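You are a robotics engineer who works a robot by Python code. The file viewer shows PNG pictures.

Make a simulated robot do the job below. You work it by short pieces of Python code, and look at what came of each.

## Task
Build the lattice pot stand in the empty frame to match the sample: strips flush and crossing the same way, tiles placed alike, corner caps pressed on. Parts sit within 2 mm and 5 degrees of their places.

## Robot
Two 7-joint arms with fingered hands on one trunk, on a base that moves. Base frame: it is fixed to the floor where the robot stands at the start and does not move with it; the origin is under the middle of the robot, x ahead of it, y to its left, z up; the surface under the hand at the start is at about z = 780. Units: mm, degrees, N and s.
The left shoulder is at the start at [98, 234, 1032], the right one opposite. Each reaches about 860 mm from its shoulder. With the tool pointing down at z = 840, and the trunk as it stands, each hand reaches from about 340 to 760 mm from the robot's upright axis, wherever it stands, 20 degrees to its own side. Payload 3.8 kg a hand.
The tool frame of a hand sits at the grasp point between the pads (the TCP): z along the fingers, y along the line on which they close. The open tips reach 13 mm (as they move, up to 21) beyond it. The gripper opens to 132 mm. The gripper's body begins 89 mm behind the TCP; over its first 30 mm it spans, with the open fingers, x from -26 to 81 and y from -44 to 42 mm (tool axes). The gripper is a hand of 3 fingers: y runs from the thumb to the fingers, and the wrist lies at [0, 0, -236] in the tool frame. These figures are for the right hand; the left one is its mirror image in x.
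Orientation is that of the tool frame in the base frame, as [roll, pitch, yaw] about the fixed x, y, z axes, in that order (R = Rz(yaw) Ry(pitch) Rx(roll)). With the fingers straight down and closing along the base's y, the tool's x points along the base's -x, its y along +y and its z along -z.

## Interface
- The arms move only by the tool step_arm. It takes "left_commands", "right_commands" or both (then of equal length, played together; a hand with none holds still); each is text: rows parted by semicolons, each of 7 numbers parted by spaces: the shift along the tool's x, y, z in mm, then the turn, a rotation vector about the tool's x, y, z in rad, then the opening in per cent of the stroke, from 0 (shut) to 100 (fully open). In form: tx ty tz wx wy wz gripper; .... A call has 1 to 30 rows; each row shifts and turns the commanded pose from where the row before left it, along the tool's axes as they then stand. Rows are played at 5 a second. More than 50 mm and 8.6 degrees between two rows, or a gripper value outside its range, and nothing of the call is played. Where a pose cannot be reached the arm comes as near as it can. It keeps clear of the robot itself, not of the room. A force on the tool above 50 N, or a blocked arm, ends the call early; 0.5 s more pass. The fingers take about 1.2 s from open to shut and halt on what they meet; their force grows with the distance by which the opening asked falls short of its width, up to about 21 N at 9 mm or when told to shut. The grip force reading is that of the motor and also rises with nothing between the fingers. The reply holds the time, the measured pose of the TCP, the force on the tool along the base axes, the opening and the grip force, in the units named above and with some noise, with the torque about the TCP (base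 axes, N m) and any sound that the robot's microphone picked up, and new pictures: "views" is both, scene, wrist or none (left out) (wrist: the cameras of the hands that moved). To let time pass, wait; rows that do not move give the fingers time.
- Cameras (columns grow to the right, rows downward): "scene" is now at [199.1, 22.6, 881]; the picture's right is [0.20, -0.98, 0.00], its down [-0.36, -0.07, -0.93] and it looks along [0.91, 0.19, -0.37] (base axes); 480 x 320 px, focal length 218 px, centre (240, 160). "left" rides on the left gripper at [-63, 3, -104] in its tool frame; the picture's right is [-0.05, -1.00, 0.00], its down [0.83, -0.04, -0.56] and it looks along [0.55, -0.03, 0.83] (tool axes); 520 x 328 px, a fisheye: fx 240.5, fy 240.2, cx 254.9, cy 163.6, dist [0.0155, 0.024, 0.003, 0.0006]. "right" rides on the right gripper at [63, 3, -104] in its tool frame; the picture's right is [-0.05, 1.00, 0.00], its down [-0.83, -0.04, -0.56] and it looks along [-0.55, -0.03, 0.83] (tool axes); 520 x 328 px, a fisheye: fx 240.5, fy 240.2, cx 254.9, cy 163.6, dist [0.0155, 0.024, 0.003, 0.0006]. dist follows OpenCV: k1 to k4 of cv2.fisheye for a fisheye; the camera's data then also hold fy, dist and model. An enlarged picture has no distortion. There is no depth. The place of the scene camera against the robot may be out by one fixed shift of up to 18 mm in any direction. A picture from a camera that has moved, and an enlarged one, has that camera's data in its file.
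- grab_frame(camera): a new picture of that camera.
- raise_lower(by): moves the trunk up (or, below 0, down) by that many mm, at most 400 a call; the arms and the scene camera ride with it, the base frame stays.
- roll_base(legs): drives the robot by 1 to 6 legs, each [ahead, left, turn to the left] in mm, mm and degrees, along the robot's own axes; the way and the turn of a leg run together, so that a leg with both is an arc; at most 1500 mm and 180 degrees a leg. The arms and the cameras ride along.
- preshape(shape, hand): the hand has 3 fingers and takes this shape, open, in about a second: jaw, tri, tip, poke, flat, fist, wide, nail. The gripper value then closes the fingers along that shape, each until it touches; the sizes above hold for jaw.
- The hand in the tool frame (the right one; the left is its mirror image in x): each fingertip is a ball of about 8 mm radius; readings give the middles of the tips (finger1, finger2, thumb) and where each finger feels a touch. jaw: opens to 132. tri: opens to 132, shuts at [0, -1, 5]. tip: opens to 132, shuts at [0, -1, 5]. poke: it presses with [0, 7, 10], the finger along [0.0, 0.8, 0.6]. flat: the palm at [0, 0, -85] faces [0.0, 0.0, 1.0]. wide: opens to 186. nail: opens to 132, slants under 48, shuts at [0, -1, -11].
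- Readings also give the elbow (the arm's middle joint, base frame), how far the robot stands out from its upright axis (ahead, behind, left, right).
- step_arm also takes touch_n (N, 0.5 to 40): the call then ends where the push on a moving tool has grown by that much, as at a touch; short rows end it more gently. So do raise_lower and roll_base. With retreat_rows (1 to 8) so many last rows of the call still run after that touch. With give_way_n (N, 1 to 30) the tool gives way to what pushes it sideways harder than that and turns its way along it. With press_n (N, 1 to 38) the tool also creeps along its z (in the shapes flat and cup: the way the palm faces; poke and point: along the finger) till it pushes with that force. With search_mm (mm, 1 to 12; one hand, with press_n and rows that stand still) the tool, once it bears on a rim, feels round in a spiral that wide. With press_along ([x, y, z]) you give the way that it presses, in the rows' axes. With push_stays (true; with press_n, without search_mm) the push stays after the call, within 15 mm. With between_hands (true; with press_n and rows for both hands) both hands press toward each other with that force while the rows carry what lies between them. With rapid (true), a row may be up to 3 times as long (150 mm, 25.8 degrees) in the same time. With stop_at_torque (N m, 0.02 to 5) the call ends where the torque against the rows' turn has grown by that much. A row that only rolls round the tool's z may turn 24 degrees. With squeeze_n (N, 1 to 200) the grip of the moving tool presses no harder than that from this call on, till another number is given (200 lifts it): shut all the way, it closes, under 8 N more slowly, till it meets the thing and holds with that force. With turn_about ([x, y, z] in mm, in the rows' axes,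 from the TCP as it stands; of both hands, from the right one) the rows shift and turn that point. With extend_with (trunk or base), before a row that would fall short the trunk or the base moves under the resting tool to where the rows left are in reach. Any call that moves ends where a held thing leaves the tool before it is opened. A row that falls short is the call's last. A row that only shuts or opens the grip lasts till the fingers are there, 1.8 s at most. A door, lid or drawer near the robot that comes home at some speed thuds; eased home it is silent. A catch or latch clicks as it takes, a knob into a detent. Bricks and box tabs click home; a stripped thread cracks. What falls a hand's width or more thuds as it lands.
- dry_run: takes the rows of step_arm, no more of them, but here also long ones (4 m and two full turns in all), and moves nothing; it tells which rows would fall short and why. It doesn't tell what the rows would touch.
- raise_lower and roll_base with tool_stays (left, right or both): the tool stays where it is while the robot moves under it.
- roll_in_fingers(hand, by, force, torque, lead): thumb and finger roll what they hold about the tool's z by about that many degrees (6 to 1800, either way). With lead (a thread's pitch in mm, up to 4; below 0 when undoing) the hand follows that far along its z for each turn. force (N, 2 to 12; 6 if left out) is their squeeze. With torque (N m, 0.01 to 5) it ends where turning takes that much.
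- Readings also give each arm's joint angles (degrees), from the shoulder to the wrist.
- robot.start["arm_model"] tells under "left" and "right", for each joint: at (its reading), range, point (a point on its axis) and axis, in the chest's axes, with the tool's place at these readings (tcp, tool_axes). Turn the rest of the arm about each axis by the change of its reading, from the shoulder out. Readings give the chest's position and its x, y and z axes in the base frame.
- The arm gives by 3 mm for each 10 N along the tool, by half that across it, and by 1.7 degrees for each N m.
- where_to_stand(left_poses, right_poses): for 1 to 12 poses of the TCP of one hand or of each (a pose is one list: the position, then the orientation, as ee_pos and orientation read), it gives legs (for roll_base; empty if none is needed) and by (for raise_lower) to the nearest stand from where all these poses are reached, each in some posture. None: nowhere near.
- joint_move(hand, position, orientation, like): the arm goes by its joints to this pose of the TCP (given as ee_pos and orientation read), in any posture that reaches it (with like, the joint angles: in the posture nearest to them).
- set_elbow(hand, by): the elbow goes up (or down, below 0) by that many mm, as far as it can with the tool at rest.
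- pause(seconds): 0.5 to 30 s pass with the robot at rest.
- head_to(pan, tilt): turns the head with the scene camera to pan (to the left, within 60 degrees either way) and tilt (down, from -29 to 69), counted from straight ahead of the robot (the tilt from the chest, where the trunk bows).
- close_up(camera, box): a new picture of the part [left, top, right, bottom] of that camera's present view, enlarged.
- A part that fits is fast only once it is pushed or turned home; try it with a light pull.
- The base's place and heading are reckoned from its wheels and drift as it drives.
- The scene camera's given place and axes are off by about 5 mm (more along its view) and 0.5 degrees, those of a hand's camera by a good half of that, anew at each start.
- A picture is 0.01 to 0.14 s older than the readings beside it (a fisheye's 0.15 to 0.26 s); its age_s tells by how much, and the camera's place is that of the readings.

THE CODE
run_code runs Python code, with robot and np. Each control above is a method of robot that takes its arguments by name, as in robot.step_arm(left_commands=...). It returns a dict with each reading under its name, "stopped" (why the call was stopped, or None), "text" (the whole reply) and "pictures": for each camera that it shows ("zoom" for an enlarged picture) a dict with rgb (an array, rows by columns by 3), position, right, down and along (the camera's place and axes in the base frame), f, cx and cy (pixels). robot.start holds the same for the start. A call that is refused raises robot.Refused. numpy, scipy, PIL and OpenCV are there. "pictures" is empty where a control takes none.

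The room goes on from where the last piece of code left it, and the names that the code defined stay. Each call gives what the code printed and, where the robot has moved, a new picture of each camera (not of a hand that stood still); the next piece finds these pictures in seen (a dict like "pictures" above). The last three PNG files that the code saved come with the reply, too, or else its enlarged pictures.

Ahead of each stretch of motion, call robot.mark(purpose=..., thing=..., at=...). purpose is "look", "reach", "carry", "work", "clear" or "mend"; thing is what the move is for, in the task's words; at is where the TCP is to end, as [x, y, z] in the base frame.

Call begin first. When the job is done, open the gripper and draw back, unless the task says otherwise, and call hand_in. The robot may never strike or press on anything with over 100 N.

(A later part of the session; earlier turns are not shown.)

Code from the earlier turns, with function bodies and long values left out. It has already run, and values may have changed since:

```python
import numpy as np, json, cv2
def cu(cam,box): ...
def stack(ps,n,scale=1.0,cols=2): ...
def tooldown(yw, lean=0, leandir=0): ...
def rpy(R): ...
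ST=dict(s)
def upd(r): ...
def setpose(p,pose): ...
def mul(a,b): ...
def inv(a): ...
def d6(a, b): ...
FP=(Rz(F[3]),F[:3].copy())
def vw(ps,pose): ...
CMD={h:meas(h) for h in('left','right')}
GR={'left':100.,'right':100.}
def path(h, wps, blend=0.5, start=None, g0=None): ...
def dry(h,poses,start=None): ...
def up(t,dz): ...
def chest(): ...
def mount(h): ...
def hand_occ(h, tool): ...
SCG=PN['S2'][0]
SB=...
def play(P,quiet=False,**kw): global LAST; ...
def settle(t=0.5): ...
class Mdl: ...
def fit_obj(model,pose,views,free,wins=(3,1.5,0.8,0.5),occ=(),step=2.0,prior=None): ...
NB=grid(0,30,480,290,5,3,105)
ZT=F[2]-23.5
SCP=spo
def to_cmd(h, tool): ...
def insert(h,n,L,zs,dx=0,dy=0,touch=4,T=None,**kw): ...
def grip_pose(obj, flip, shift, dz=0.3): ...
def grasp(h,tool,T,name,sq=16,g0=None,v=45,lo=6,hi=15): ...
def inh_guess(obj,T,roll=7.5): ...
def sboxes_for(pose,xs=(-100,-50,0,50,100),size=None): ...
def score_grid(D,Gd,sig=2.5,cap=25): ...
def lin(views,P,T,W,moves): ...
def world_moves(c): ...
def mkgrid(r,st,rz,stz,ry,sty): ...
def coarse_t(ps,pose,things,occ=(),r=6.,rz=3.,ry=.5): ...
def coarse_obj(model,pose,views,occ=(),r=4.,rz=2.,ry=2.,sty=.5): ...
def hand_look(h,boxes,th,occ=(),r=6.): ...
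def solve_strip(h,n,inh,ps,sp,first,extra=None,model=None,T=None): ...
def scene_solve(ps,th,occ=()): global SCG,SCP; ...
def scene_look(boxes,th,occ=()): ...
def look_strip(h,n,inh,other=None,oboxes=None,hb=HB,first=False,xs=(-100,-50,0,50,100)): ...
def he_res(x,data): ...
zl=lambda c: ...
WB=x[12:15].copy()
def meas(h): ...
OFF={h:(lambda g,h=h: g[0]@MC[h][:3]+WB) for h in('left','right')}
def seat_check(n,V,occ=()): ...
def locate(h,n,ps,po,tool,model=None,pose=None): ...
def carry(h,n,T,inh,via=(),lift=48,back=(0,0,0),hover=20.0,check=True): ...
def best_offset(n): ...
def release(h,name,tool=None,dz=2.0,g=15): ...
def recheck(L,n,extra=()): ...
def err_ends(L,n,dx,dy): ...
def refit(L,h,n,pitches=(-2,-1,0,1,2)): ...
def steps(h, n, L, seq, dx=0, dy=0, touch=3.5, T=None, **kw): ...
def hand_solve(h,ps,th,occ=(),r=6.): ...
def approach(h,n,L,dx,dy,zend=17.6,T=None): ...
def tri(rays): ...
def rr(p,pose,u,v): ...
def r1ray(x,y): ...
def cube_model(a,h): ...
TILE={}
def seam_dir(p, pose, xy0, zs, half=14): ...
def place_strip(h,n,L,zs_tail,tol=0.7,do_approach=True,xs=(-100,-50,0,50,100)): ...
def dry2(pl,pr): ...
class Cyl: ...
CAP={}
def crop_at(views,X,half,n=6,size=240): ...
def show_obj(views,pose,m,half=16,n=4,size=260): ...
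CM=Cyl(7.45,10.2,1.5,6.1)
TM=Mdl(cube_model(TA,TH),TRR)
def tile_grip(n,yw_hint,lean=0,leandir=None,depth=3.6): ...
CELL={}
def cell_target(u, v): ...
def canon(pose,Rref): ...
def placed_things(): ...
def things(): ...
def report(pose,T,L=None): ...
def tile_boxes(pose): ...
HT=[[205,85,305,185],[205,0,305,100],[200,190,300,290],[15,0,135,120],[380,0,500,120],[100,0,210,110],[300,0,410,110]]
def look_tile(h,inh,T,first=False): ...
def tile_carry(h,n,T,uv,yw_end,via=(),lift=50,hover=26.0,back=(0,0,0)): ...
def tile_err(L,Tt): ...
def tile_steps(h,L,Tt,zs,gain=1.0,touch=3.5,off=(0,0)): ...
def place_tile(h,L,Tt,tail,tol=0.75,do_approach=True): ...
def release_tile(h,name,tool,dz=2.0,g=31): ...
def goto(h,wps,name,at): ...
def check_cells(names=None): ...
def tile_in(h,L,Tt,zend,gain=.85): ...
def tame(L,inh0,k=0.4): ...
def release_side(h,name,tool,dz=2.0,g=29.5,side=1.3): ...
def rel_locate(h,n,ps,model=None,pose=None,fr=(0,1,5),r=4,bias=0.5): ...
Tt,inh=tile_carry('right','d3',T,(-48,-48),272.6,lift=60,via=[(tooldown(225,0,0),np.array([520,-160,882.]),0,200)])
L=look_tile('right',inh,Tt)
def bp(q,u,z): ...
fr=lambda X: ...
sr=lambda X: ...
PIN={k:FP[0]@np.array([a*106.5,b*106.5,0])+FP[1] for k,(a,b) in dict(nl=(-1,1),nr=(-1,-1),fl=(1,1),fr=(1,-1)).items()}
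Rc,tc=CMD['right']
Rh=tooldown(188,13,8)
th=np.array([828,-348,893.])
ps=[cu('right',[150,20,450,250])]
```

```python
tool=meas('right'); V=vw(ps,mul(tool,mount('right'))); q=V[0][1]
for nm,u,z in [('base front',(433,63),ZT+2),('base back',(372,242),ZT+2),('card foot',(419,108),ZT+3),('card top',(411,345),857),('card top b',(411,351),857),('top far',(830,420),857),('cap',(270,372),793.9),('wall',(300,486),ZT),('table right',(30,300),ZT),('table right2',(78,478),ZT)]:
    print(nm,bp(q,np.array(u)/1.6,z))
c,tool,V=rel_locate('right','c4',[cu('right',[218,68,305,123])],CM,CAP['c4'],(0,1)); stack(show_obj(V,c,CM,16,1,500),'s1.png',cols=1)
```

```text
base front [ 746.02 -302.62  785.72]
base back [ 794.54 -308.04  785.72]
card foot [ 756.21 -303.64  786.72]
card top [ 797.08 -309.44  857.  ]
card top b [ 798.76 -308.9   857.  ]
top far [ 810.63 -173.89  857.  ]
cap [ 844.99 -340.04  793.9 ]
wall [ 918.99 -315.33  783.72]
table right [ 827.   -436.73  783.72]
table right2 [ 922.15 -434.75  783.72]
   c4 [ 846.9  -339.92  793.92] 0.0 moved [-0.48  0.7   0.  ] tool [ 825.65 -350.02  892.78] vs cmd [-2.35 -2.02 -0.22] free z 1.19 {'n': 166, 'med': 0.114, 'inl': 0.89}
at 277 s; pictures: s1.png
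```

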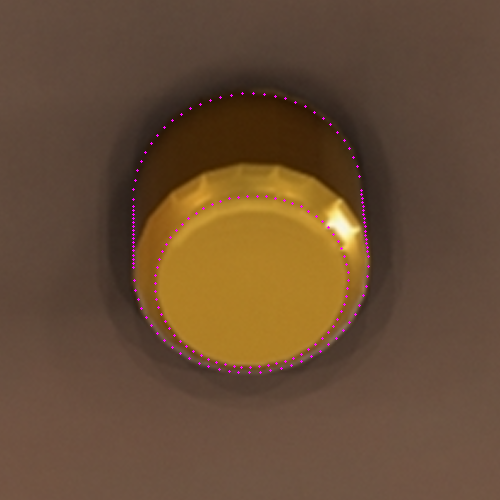

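```python
CAP['c4']=(np.eye(3),np.array([846.3,-340.0,793.9]))
robot.mark(purpose='reach',thing='corner cap',at=[846.3,-340.0,788.])
r=upd(robot.preshape(shape='nail',hand='right')); print(r['text'][:1500])
```

```text
t: 277.5
left_ee_pos: [465.0, 233.1, 849.6]
left_orientation: [179.8, 0.1, 110.0]
left_wrist_force: [0.4, 0.0, 0.2]
left_wrist_torque: [0.04, -0.01, -0.02]
left_grip_width: 47.9
left_grasp_force: 0.1
left_shape: jaw
left_fingertips: [[-11.7, 30.3, 5.2], [12.1, 30.6, 6.3], [-0.2, -33.2, 3.2]]
left_joint angles: [93.4, 87.7, -60.5, 138.1, -85.1, 85.8, -86.0]
left_elbow: [355.4, 509.8, 1103.9]
right_ee_pos: [822.0, -350.2, 889.8]
right_orientation: [179.9, 13.1, -172.0]
right_wrist_force: [0.3, 0.3, -0.3]
right_wrist_torque: [0.02, 0.0, 0.0]
right_grip_width: 130.6
right_grasp_force: 0.0
right_shape: nail
right_fingertips: [[12.5, 73.4, 5.4], [-11.8, 71.2, 5.9], [0.0, -74.1, 5.1]]
right_joint angles: [106.6, 57.0, -60.4, 44.8, 82.6, -84.9, -87.0]
right_elbow: [472.6, -386.4, 1082.0]
trunk travel left (down, up): [-367.0, 114.0]
robot x, y, heading: [100.0, 0.9, 0.0]
stands out: [747.0, 280.0, 577.0, 452.0]
chest position: [141.3, -1.0, 1068.3]
chest axes: [[0.8879, -0.0012, -0.46], [0.0014, 1.0, 0.0], [0.46, -0.0006, 0.8879]]
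head pan, tilt: [-7.0, 41.9]
at 278 s; pictures: scene, right
```

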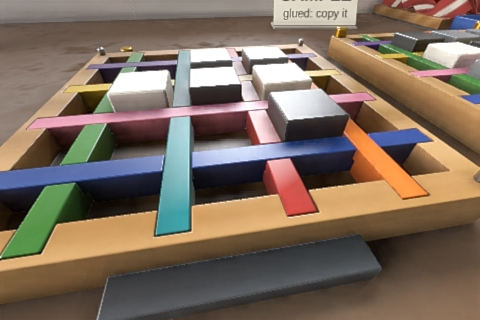

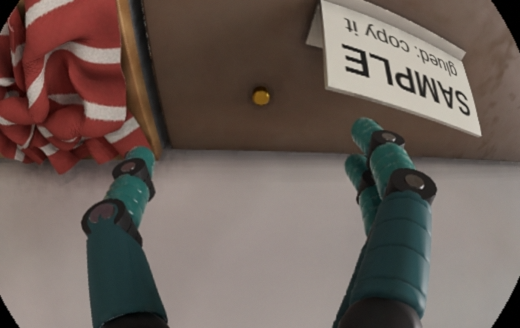

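```python
GR['right']=100.; Rg=tooldown(175,12.5,-5); tg=np.array([846.3,-340.0,787.])
print(dry('right',[(Rg,tg-80*Rg[:,2]),(Rg,tg-30*Rg[:,2]),(Rg,tg+[3,0,-4])]))
goto('right',[(Rg,tg-80*Rg[:,2],19,60)],'corner cap',tg)
print(ST['right_fingertips'])
ps=[cu('right',[150,40,400,240])]; stack(ps,'s1.png',scale=1.6,cols=1)
```

```text
every row is in reach
every row is in reach 8
  right: t=279.6 pos [ 829.01 -338.34  863.3 ] (meas-cmd [-0.04  0.15 -1.81], rot [ 0.19 -0.12  0.04]) yaw 175.0 F [-0.1, -0.8, -0.8] T [-0.02, 0.0, -0.01] grip 40.6 0.0N q [105.9, 55.0, -64.2, 45.9, 81.5, -82.1, -70.8]
[[12.3, 21.4, -10.8], [-11.6, 19.7, -11.6], [-0.3, -23.1, -12.2]]
at 280 s; pictures: scene, right, s1.png
```

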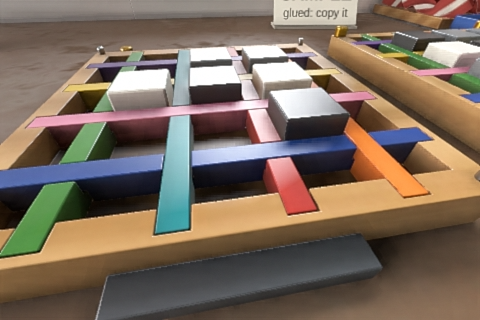

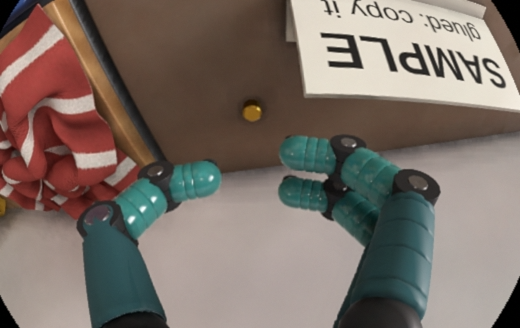

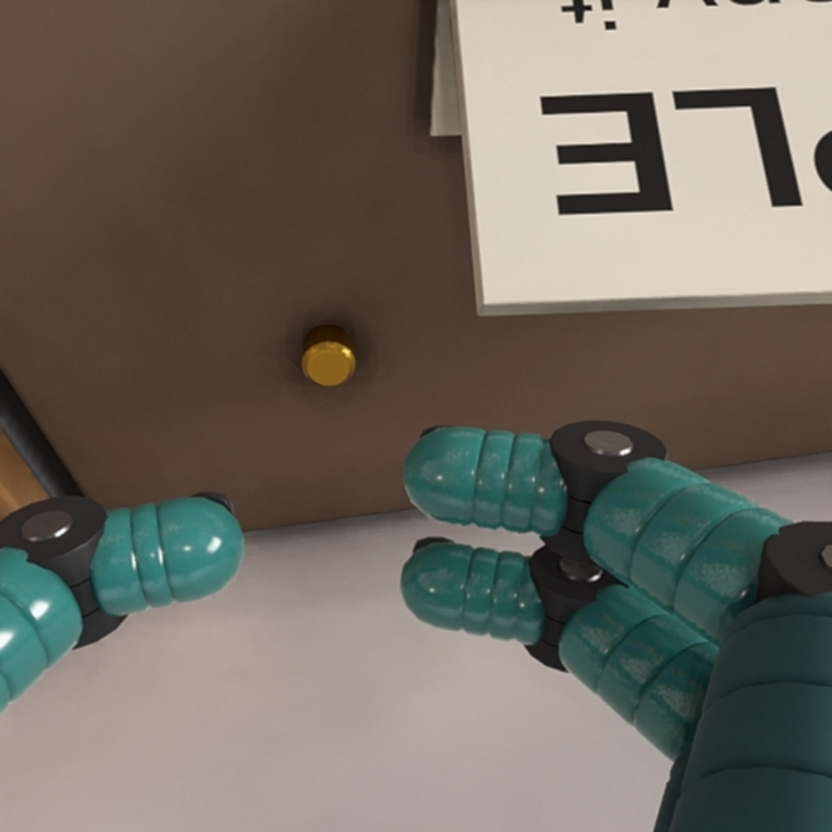

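```python
print(ST['right_grip_width'],ST['right_fingertips'])
for ln in (0,3,5):
    print(ln,robot.where_to_stand(right_poses=[[*map(float,np.array([846.3,-340,782])-WB),*map(float,rpy(tooldown(175,ln,-5)))]])['text'].replace('\n',' | '))
pl=robot.grab_frame(camera='left')['pictures']['left']; stack([pl],'s1.png',scale=2,cols=1)
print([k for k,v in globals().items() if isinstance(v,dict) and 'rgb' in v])
print({k:(v if k!='pictures' and k!='arm_model' and k!='text' else '') for k,v in robot.start.items()})
```

```text
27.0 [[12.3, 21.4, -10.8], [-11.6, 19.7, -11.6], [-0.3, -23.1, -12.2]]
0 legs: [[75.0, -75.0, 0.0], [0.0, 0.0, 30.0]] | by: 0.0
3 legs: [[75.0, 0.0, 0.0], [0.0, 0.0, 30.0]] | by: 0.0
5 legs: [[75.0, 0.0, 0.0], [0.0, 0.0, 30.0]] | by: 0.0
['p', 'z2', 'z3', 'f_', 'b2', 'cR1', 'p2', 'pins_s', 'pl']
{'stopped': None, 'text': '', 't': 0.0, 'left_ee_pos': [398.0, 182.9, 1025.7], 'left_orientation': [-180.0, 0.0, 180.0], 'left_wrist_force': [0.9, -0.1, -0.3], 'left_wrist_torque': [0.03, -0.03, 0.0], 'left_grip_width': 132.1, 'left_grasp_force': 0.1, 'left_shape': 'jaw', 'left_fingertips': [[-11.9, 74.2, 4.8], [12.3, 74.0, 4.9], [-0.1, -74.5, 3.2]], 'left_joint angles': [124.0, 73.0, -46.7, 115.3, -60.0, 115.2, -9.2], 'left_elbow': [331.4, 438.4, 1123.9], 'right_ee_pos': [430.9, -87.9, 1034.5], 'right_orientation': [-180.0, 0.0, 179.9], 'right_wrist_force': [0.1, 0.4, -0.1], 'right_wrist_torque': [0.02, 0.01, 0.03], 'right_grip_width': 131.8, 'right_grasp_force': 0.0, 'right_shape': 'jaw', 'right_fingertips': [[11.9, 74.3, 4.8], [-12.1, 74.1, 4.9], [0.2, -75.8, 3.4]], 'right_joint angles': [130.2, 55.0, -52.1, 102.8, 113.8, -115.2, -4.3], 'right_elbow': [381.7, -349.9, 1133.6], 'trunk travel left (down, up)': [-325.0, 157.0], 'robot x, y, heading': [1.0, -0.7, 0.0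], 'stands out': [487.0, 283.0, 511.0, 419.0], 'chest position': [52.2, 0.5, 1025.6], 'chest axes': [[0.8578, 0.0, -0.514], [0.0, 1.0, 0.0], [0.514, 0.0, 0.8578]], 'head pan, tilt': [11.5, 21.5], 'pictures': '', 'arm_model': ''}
at 280 s; pictures: scene, s1.png
```

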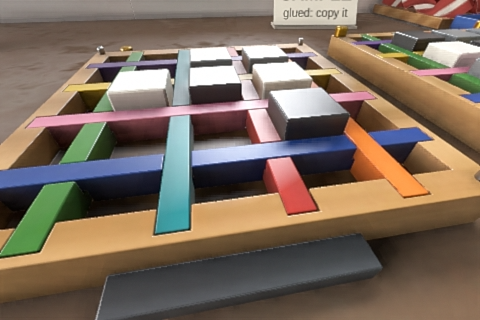

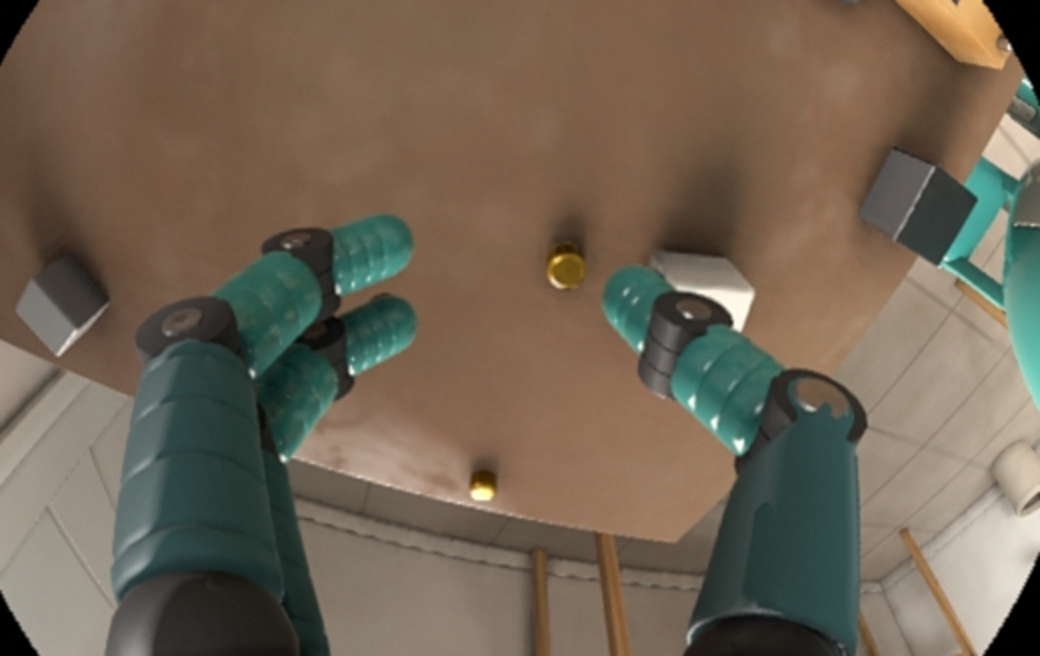

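```python
import os
print(os.getcwd()); fs=sorted(os.listdir('.')); print(len(fs),fs[-15:])
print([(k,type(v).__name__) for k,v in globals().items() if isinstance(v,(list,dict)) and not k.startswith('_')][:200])
```

```text
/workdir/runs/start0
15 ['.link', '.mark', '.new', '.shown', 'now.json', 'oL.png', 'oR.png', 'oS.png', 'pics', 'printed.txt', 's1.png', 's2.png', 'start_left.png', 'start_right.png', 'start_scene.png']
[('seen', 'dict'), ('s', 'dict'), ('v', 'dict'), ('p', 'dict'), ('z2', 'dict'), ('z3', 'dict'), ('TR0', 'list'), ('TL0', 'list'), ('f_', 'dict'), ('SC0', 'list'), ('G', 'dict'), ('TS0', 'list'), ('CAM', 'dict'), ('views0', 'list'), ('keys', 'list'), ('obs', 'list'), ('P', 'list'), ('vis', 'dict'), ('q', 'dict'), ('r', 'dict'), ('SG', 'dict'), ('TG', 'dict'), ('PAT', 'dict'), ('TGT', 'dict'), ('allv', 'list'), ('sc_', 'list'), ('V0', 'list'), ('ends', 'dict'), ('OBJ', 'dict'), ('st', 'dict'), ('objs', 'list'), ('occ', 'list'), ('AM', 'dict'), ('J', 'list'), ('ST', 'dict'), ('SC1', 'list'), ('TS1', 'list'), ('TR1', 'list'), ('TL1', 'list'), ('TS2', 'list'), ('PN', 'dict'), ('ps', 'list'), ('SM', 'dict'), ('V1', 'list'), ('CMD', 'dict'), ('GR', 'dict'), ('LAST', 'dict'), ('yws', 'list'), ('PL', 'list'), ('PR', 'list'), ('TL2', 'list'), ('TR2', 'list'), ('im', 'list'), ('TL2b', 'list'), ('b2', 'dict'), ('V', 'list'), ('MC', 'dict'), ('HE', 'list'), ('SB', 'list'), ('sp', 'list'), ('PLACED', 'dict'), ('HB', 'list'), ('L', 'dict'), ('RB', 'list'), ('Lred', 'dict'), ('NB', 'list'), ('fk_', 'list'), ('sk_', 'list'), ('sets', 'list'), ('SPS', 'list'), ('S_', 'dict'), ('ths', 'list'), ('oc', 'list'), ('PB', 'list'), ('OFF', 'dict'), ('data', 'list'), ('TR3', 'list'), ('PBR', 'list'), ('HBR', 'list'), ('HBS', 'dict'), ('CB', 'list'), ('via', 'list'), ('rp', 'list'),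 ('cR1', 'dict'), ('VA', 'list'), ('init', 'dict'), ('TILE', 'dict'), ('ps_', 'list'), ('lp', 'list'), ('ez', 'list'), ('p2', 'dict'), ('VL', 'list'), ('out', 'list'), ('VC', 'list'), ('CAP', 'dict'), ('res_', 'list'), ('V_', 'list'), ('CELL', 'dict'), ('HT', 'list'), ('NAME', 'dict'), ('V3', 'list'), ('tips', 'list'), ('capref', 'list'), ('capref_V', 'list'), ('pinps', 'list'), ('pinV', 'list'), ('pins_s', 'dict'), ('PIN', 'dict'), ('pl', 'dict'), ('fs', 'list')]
at 280 s; pictures: none, as the robot has not moved
```

```python
fs=sorted(f for f in os.listdir('pics') if f.endswith('.png') and 'zoom' not in f); print(len(fs),fs[-40:])
```

```text
250 ['640_scene.png', '664_left.png', '664_right.png', '664_scene.png', '688_left.png', '688_right.png', '688_scene.png', '717_left.png', '717_right.png', '717_scene.png', '743_left.png', '743_right.png', '743_scene.png', '790_left.png', '790_right.png', '790_scene.png', '801_left.png', '801_right.png', '801_scene.png', '829_left.png', '829_right.png', '829_scene.png', '855_left.png', '855_right.png', '855_scene.png', '879_left.png', '879_right.png', '879_scene.png', '903_left.png', '903_right.png', '903_scene.png', '927_left.png', '927_right.png', '927_scene.png', '954_left.png', '954_right.png', '954_scene.png', '980_left.png', '980_right.png', '980_scene.png']
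at 280 s; pictures: none, as the robot has not moved
```

```python
fs=sorted((f for f in os.listdir('pics') if f.endswith('right.png')),key=lambda f:int(f.split('_')[0])); print(fs[-12:])
from PIL import Image
ims=[np.array(Image.open('pics/'+f).convert('RGB')) for f in fs[-8:-2]]; stack(ims,'s1.png',cols=2)
```

```text
['1665_right.png', '1670_right.png', '1675_right.png', '1696_right.png', '1714_right.png', '1732_right.png', '1738_right.png', '1751_right.png', '1771_right.png', '1774_right.png', '1780_right.png', '1785_right.png']
at 280 s; pictures: s1.png
```

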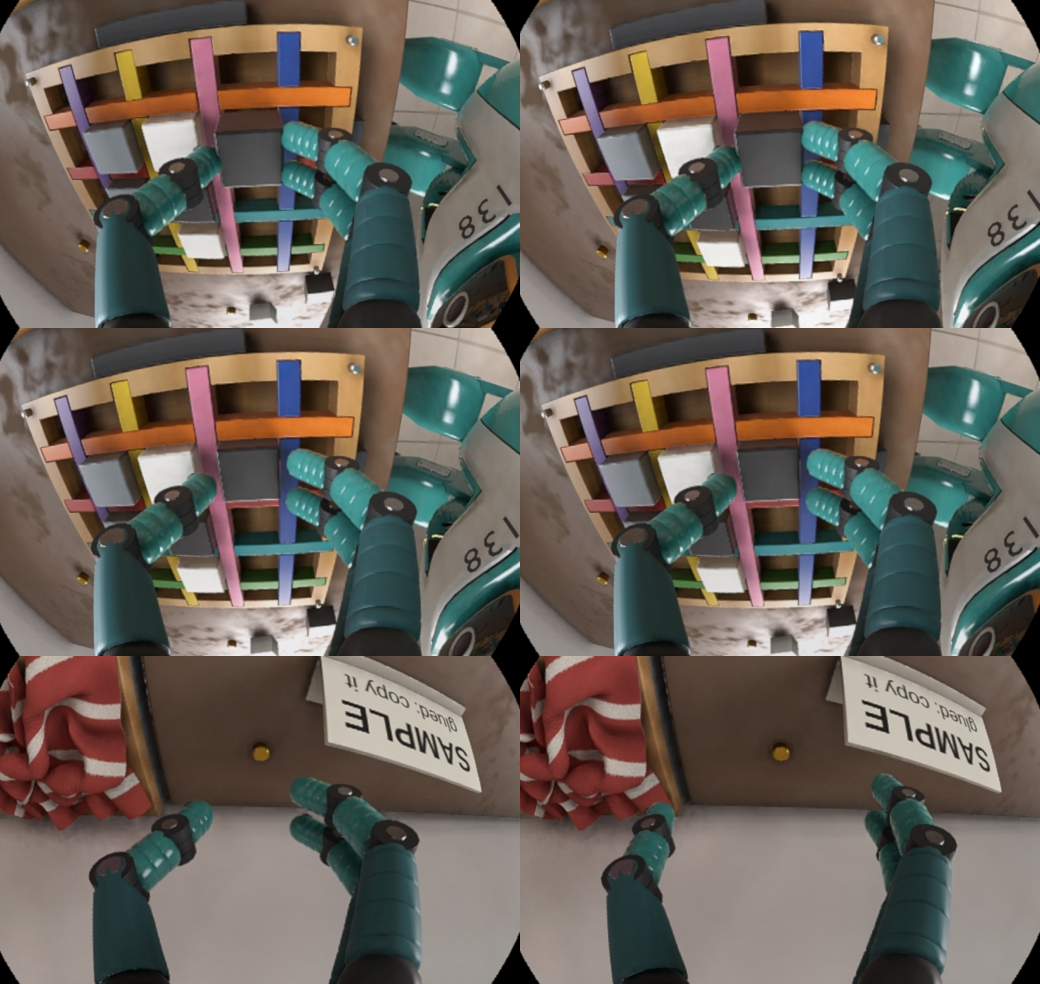

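```python
z1=cu('right',[135,140,235,215]); z2=cu('right',[270,120,370,215]); stack([z1,z2],'s1.png',scale=1.3)
qt=[setpose(z,mount('right')) for z in (z1,z2)]
print(qt[0]['position'],qt[0]['f'],z1['rgb'].shape)
```

```text
[  67.32    5.39 -102.8 ] 1114.6 (520, 520, 3)
at 280 s; pictures: s1.png
```

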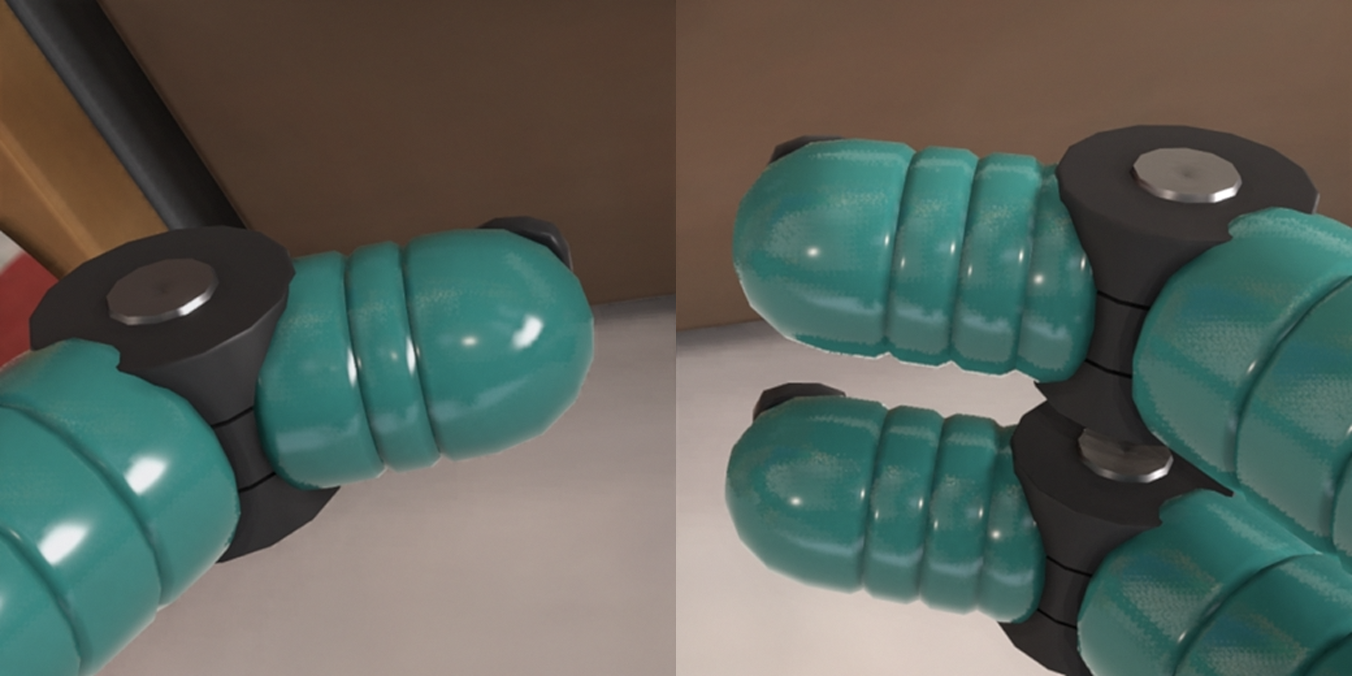

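```python
def bpx(q,u,x):
    d=q['along']+q['right']*(u[0]-q['cx'])/q['f']+q['down']*(u[1]-q['cy'])/q['f']; return q['position']+d*(x-q['position'][0])/d[0]
k=1.3
for nm,i,u,x in [('T ball',0,(485,335),0),('T dip',0,(161,288),10.5),('T dip rim',0,(185,226),9.5),('T dip rim2',0,(295,268),9.5),('T nail corner',0,(555,222),5),('T nail back',0,(485,219),6),('T nail front',0,(571,262),0),
  ('F1 ball',1,(838-676,245),12),('F1 dip',1,(1187-676,173),22),('F1 dip rim',1,(1180-676,124),21),('F1 nail corner',1,(778-676,143),17),('F2 ball',1,(822-676,490),-12),('F2 nail corner',1,(762-676,392),-7),('F2 nail back',1,(843-676,390),-6)]:
    print(nm,bpx(qt[i],np.array(u)/k,x))
print(ST['right_fingertips'])
```

```text
T ball [  0.   -22.95 -11.63]
T dip [ 10.5  -43.08 -18.6 ]
T dip rim [  9.5  -45.19  -8.72]
T dip rim2 [  9.5  -34.66 -15.27]
T nail corner [  5.   -17.84  -3.35]
T nail back [  6.   -23.3   -4.01]
T nail front [  0.   -17.44  -1.82]
F1 ball [ 12.    20.64 -11.64]
F1 dip [ 22.    40.63 -21.33]
F1 dip rim [ 21.    43.26 -12.67]
F1 nail corner [17.   16.95 -4.89]
F2 ball [-12.    20.48 -10.62]
F2 nail corner [-7.   16.2  -3.59]
F2 nail back [-6.   22.73 -5.12]
[[12.3, 21.4, -10.8], [-11.6, 19.7, -11.6], [-0.3, -23.1, -12.2]]
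at 280 s; pictures: none, as the robot has not moved
```

```python
robot.mark(purpose='reach',thing='corner cap',at=[846.3,-340.0,783.])
r=upd(robot.roll_base(legs=[[30,0,0]],tool_stays='right')); print(r['stopped'],r['t'],r['robot x, y, heading']); settle()
print(meas('right'),meas('left')); print(ST['robot x, y, heading'],ST['right_joint angles'])
CMD['right']=meas('right'); CMD['left']=meas('left')
Rg=tooldown(175,5,-5); tg=np.array([846.3,-340.0,783.])
print(dry('right',[(Rg,tg-50*Rg[:,2]),(Rg,tg-20*Rg[:,2]),(Rg,tg+[3,0,-4])]))
sp,spo=scene_look(NB,placed_things())
```

```text
None 281.5 [130.6, 3.3, -0.2]
(array([[-0.97,  0.08,  0.21],
       [ 0.08,  1.  , -0.01],
       [-0.21,  0.  , -0.98]]), array([ 828.11, -339.54,  864.5 ])) (array([[-0.34,  0.94,  0.  ],
       [ 0.94,  0.34, -0.  ],
       [-0.  ,  0.  , -1.  ]]), array([498.21, 234.76, 853.4 ]))
[130.7, 3.3, -0.2] [102.5, 61.9, -63.0, 60.2, 81.9, -83.1, -63.7]
every row is in reach
  scene [324.94 -20.33 876.31] {'n': 4861, 'med': 0.119, 'inl': 0.83}
at 282 s; pictures: scene, left, 1803_zoom.png, 1804_zoom.png, 1805_zoom.png
```

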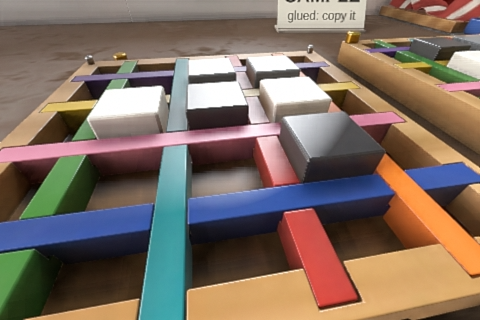

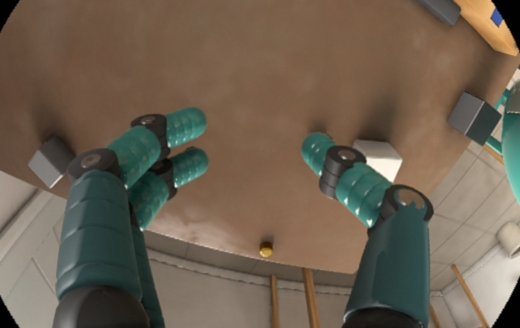

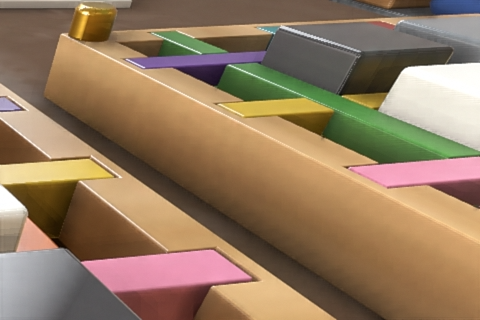

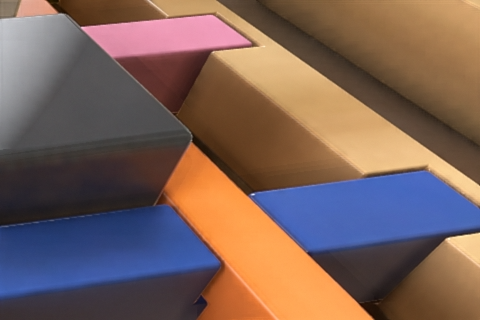

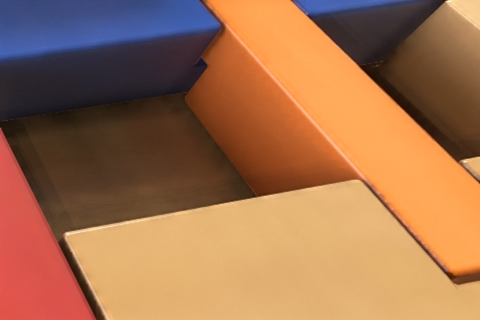

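```python
def cap_grip(n,yw,lean=0,hb=10.6):
    R=tooldown(yw,lean,yw+180); c=CAP[n][1].copy(); c[2]=ZT+hb
    return R,c-R@np.array([0,1.9,-11.4])
T=cap_grip('c4',175,5); print(T[1])
goto('right',[(T[0],up(T[1],50)+[-4,0,0],19,70),(T[0],up(T[1],18),19,50)],'corner cap',T[1])
ps=[cu('right',[215,110,300,190])]; CAP['c4'],tool,V=rel_locate('right','c4',ps,CM,CAP['c4'],(0,1)); stack(show_obj(V,CAP['c4'],CM,22,1,600),'s1.png',cols=1)
print(ST['right_fingertips'], mul(inv(tool),CAP['c4'])[1])
```

```text
[ 847.12 -341.98  782.96]
every row is in reach 9
  right: t=284.0 pos [ 846.81 -340.94  800.  ] (meas-cmd [-0.32  1.04 -0.96], rot [ 0.09 -0.11  0.01]) yaw 175.0 F [-0.4, 0.2, -0.3] T [-0.02, -0.02, 0.06] grip 25.0 0.1N q [104.0, 45.8, -64.1, 28.6, 81.9, -83.3, -79.9]
   c4 [ 846.04 -339.11  793.9 ] 0.0 moved [-0.26  0.89  0.  ] tool [ 847.06 -339.58  800.31] vs cmd [-0.07  2.39 -0.65] free z 1.15 {'n': 166, 'med': 0.071, 'inl': 0.87}
[[12.3, 21.4, -10.8], [-11.6, 19.7, -11.6], [0.4, -22.0, -12.0]] [1.63 0.38 6.29]
at 285 s; pictures: scene, right, s1.png
```

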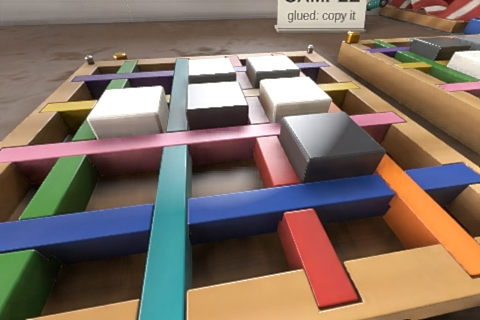

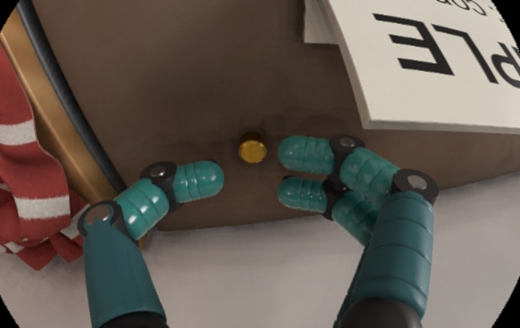

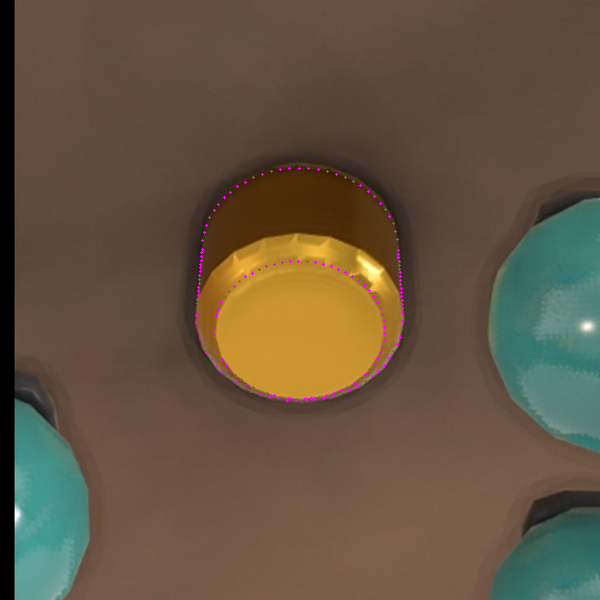

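```python
T=cap_grip('c4',175,5); f=to_cmd('right',(CMD['right'][0],tool[1])); Tc=f(T); print(Tc[1])
zs=[13,8,5,3,1.5,0,-1.2,-2.4,-3.6]
P=[(Tc[0],up(Tc[1],z),19) for z in zs]
print(dry('right',P))
r=play({'right':P},touch_n=2.5); settle(); print(ST['right_fingertips'],ST.get('right_touch'),ST['right_wrist_force'],meas('right')[1])
ps=[cu('right',[190,120,330,230])]; stack(ps,'s1.png',scale=1.5,cols=1)
```

```text
[ 846.86 -341.09  782.96]
every row is in reach
  NOTE ["stopped in row 9 (right hand): the force on the tool changed by as much as was asked; the commanded pose now lies on the row's line, as far along as the tool got"]
  STOPPED stopped in row 9 (right hand): the force on the tool changed by as much as was asked; the commanded pose now lies on the row's line, as far along as the tool got
  right: t=287.2 pos [ 847.51 -341.54  779.8 ] (meas-cmd [ 0.64 -0.45  0.44], rot [ 0.09 -0.11  0.01]) yaw 175.0 F [0.5, -0.4, 2.0] T [0.03, 0.05, 0.0] grip 24.9 0.1N q [102.8, 44.2, -63.7, 26.0, 81.5, -81.4, -81.3]
[[11.4, 20.8, -11.5], [-11.6, 19.7, -11.6], [0.4, -22.0, -12.0]] [[16.0, 15.8, -3.3], None, None] [0.9, -0.7, 2.6] [ 848.01 -342.04  781.8 ]
at 288 s; pictures: scene, right, s1.png
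```

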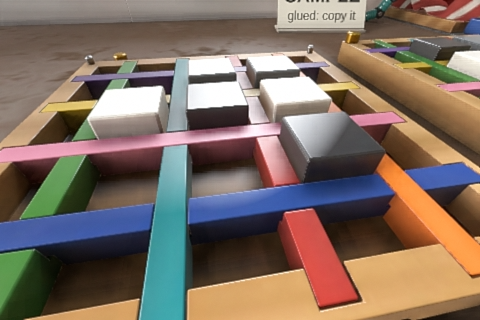

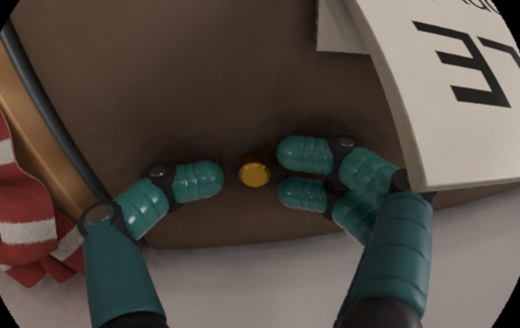

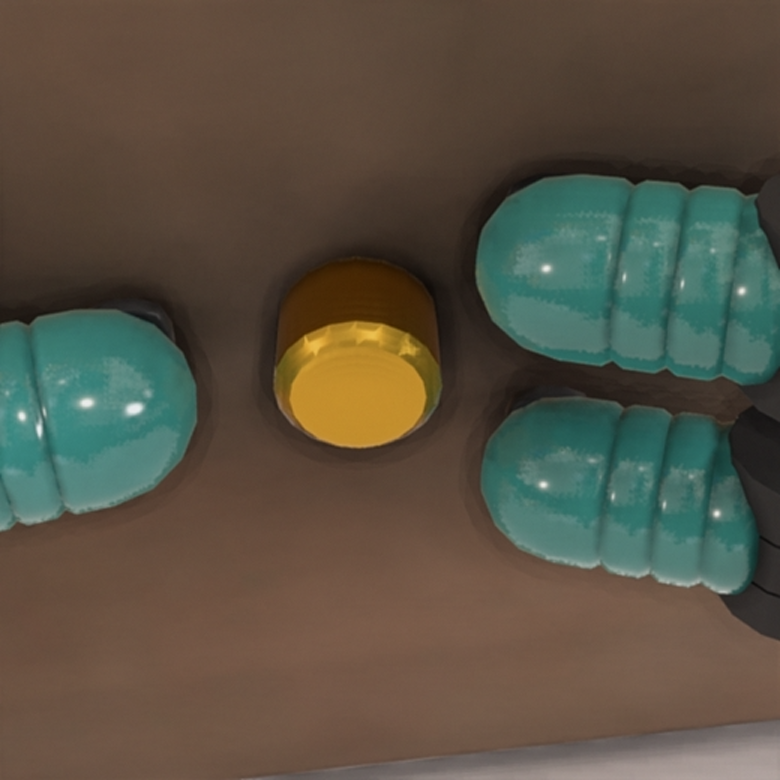

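```python
CM=Cyl(7.5,10.0,1.9); CM_old=None
for n in CAP: CAP[n][1][2]=ZT+10.0
tool=meas('right'); V=vw(ps,mul(tool,mount('right')))
c,_=coarse_obj(CM,CAP['c4'],V,[hand_occ('right',tool)],r=4,rz=2,ry=0,sty=2); c,st=fit_obj(CM,c,V,[0,1,2],wins=(1.5,1,.7),step=1.5); print(mul(inv(tool),c)[1],st)
im0=show_obj(V,c,CM,22,1,600)
CMD['right']=(CMD['right'][0],meas('right')[1])
Rc,tc=CMD['right']
r=play({'right':[(Rc,tc,0)]*3},squeeze_n=6,press_n=3); settle(); print(ST['right_fingertips'],ST.get('right_touch'),ST['right_wrist_force'],meas('right')[1])
ps=[cu('right',[200,130,320,220])]; stack(im0+[cv2.resize(ps[0]['rgb'],(600,600))],'s1.png',cols=2)
```

```text
[  0.99   1.49 -14.13] {'n': 166, 'med': 0.157, 'inl': 0.81}
  NOTE ['left_mean force: [0.12, -0.09, 0.08]', 'right_mean force: [0.25, 0.54, 1.87]']
  right: t=289.6 pos [ 847.61 -342.54  779.6 ] (meas-cmd [-0.4 -0.5 -2.2], rot [0. 0. 0.]) yaw 175.0 F [0.2, 0.4, 1.8] T [0.02, 0.01, -0.01] grip 6.3 6.2N q [102.5, 44.4, -63.6, 26.5, 81.5, -81.3, -81.1]
[[12.1, 11.1, -11.8], [-12.1, 8.9, -11.2], [0.4, -13.1, -12.8]] [[10.3, 6.9, -6.4], [-6.0, 5.1, -12.3], [0.4, -5.9, -11.7]] [0.5, -0.4, 1.9] [ 847.61 -342.64  779.6 ]
at 290 s; pictures: scene, right, s1.png
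```

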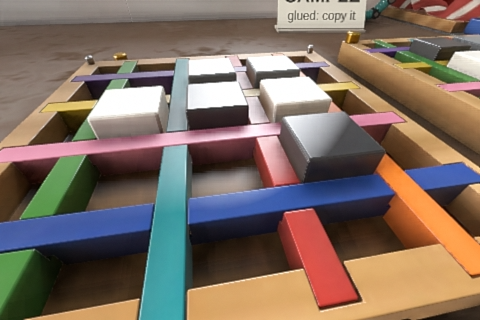

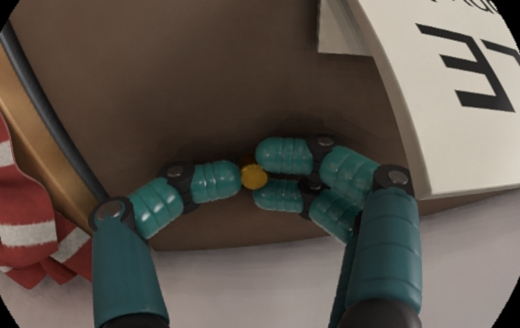

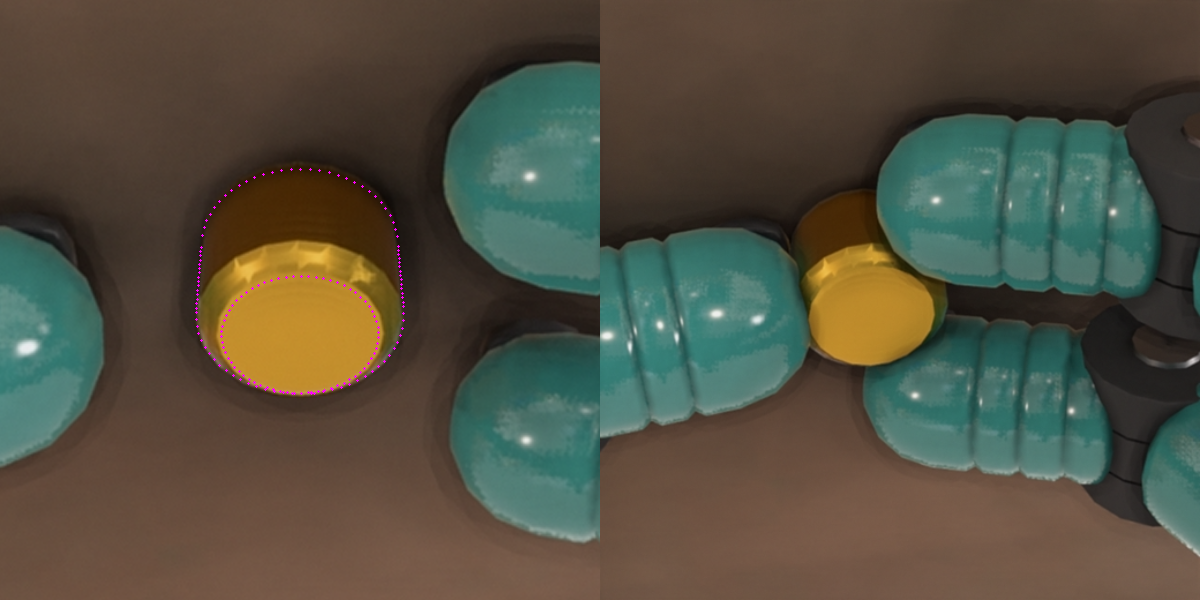

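```python
ps_before=ps
CMD['right']=(CMD['right'][0],meas('right')[1]); Rc,tc=CMD['right']; GR['right']=0
robot.mark(purpose='carry',thing='corner cap',at=[float(v) for v in up(PIN['nr'],-3)])
P=[(Rc,up(tc,z)+[-.05*z,0,0],0) for z in (3,8,15,23,31)]
r=play({'right':P}); settle(); print(ST['right_fingertips'],ST.get('right_touch'))
ps=[cu('right',[200,130,320,220])]; stack(ps_before+ps,'s1.png',cols=2,scale=1.15)
```

```text
right: t=291.6 pos [ 847.31 -342.04  810.5 ] (meas-cmd [ 1.25  0.6  -0.1 ], rot [0. 0. 0.]) yaw 175.0 F [-1.5, -0.9, 0.4] T [-0.01, 0.0, 0.01] grip 6.0 6.2N q [104.1, 47.2, -62.9, 31.0, 81.1, -84.5, -78.9]
[[12.0, 11.1, -11.4], [-12.1, 8.9, -11.2], [0.4, -13.1, -12.8]] [[7.2, 4.9, -7.7], [-6.0, 4.4, -11.5], [1.3, -5.4, -10.9]]
at 292 s; pictures: scene, right, s1.png
```

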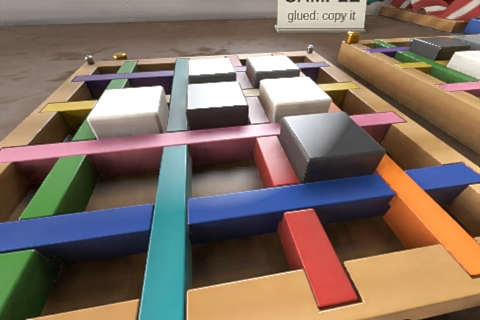

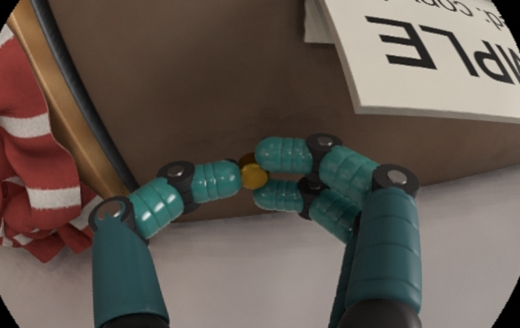

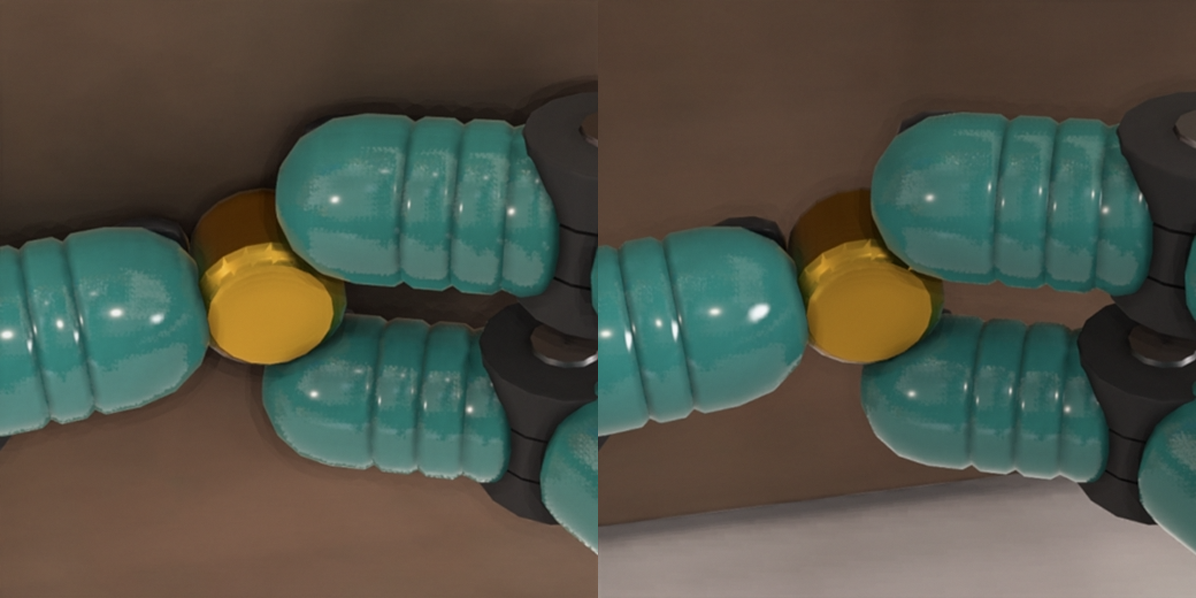

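```python
Rc,tc=CMD['right']; Rcap4=Rc.copy()
P=path('right',[(Rc,np.array([838,-343,850.]),0,80),(Rc,np.array([825,-343,888.]),0,80)])
print(dry('right',P)); r=play({'right':P})
robot.mark(purpose='reach',thing='white tile',at=[float(v) for v in TILE['w1'][1]])
r=upd(robot.roll_base(legs=[[-110,0,0]])); print(r['stopped'],r['t'],r['robot x, y, heading']); settle()
print(meas('right')[1],meas('left')[1],ST['right_fingertips'],ST.get('right_touch'))
for h in ('left','right'): CMD[h]=meas(h)
print(NB,SB,HT)
```

```text
every row is in reach
  right: t=293.9 pos [ 825.51 -341.94  886.9 ] (meas-cmd [ 0.51  1.06 -1.1 ], rot [-0.07  0.31 -0.01]) yaw 175.0 F [-0.5, -0.8, -0.6] T [0.0, -0.01, 0.01] grip 5.3 6.1N q [107.3, 55.3, -60.4, 44.8, 81.4, -93.6, -72.2]
None 295.4 [18.8, -0.9, 0.0]
[ 717.31 -340.94  886.1 ] [389.21 234.46 852.4 ] [[12.0, 11.1, -11.4], [-12.1, 8.9, -11.2], [0.7, -14.2, -12.1]] [[7.0, 5.4, -7.5], [-6.1, 5.0, -10.8], [0.6, -5.8, -11.4]]
[[np.float64(0.0), np.float64(30.0), np.float64(105.0), np.float64(135.0)], [np.float64(0.0), np.float64(107.5), np.float64(105.0), np.float64(212.5)], [np.float64(0.0), np.float64(185.0), np.float64(105.0), np.float64(290.0)], [np.float64(93.75), np.float64(30.0), np.float64(198.75), np.float64(135.0)], [np.float64(93.75), np.float64(107.5), np.float64(198.75), np.float64(212.5)], [np.float64(93.75), np.float64(185.0), np.float64(198.75), np.float64(290.0)], [np.float64(187.5), np.float64(30.0), np.float64(292.5), np.float64(135.0)], [np.float64(187.5), np.float64(107.5), np.float64(292.5), np.float64(212.5)], [np.float64(187.5), np.float64(185.0), np.float64(292.5), np.float64(290.0)], [np.float64(281.25), np.float64(30.0), np.float64(386.25), np.float64(135.0)], [np.float64(281.25), np.float64(107.5), np.float64(386.25),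 np.float64(212.5)], [np.float64(281.25), np.float64(185.0), np.float64(386.25), np.float64(290.0)], [np.float64(375.0), np.float64(30.0), np.float64(480.0), np.float64(135.0)], [np.float64(375.0), np.float64(107.5), np.float64(480.0), np.float64(212.5)], [np.float64(375.0), np.float64(185.0), np.float64(480.0), np.float64(290.0)]] [[0, 30, 150, 130], [130, 25, 270, 120], [250, 25, 390, 120], [350, 80, 480, 200], [0, 130, 150, 290], [130, 170, 310, 290], [290, 160, 480, 290]] [[205, 85, 305, 185], [205, 0, 305, 100], [200, 190, 300, 290], [15, 0, 135, 120], [380, 0, 500, 120], [100, 0, 210, 110], [300, 0, 410, 110]]
at 296 s; pictures: scene, right, left
```

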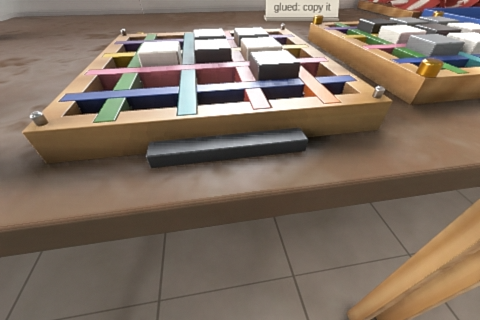

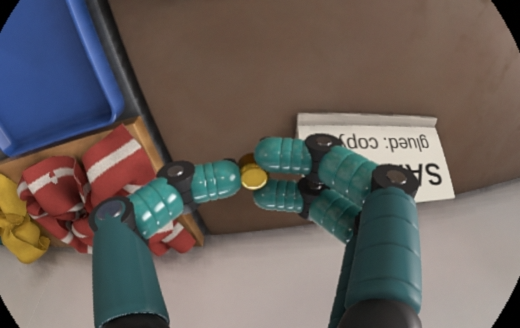

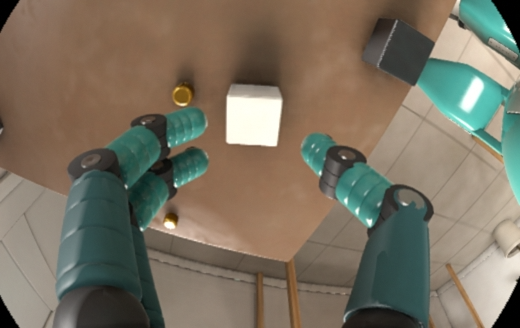

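```python
SB=[[10,85,160,175],[140,70,290,170],[270,60,410,150],[60,20,200,110],[190,15,330,105],[300,5,480,115]]
NB=[[x,y,x+90,y+60] for x in (10,85,160,235,310) for y in (15,65,112)]+[[390,20,480,110]]
print('before',SCP[1]-SCG[1]); sp,spo=scene_look(NB,placed_things()); print('after',SCP[1]-SCG[1], d6(SCG,SCP))
print(OFF['left'](meas('left')),OFF['right'](meas('right')))
ps=[cu('left',[205,65,305,165])]; w1,tool,V=rel_locate('left','w1',ps); stack(show_obj(V,w1,TM,40,1,600),'s1.png',cols=1)
```

```text
before [  3.94  -7.53 -11.29]
  scene [215.55 -20.01 876.19] {'n': 3561, 'med': 0.094, 'inl': 0.86}
after [  3.65  -7.81 -11.41] [ 7.32  5.43 11.02  0.09  0.08 -0.06]
[ 5.3   0.24 -2.59] [ 1.27 -3.8   4.36]
   w1 [389.53 238.05 811.72] 19.5 moved [0.54 0.92 0.  ] tool [389.77 234.9  853.11] vs cmd [0.56 0.44 0.71] free z 0.13 {'n': 137, 'med': 0.014, 'inl': 0.99}
at 296 s; pictures: s1.png
```

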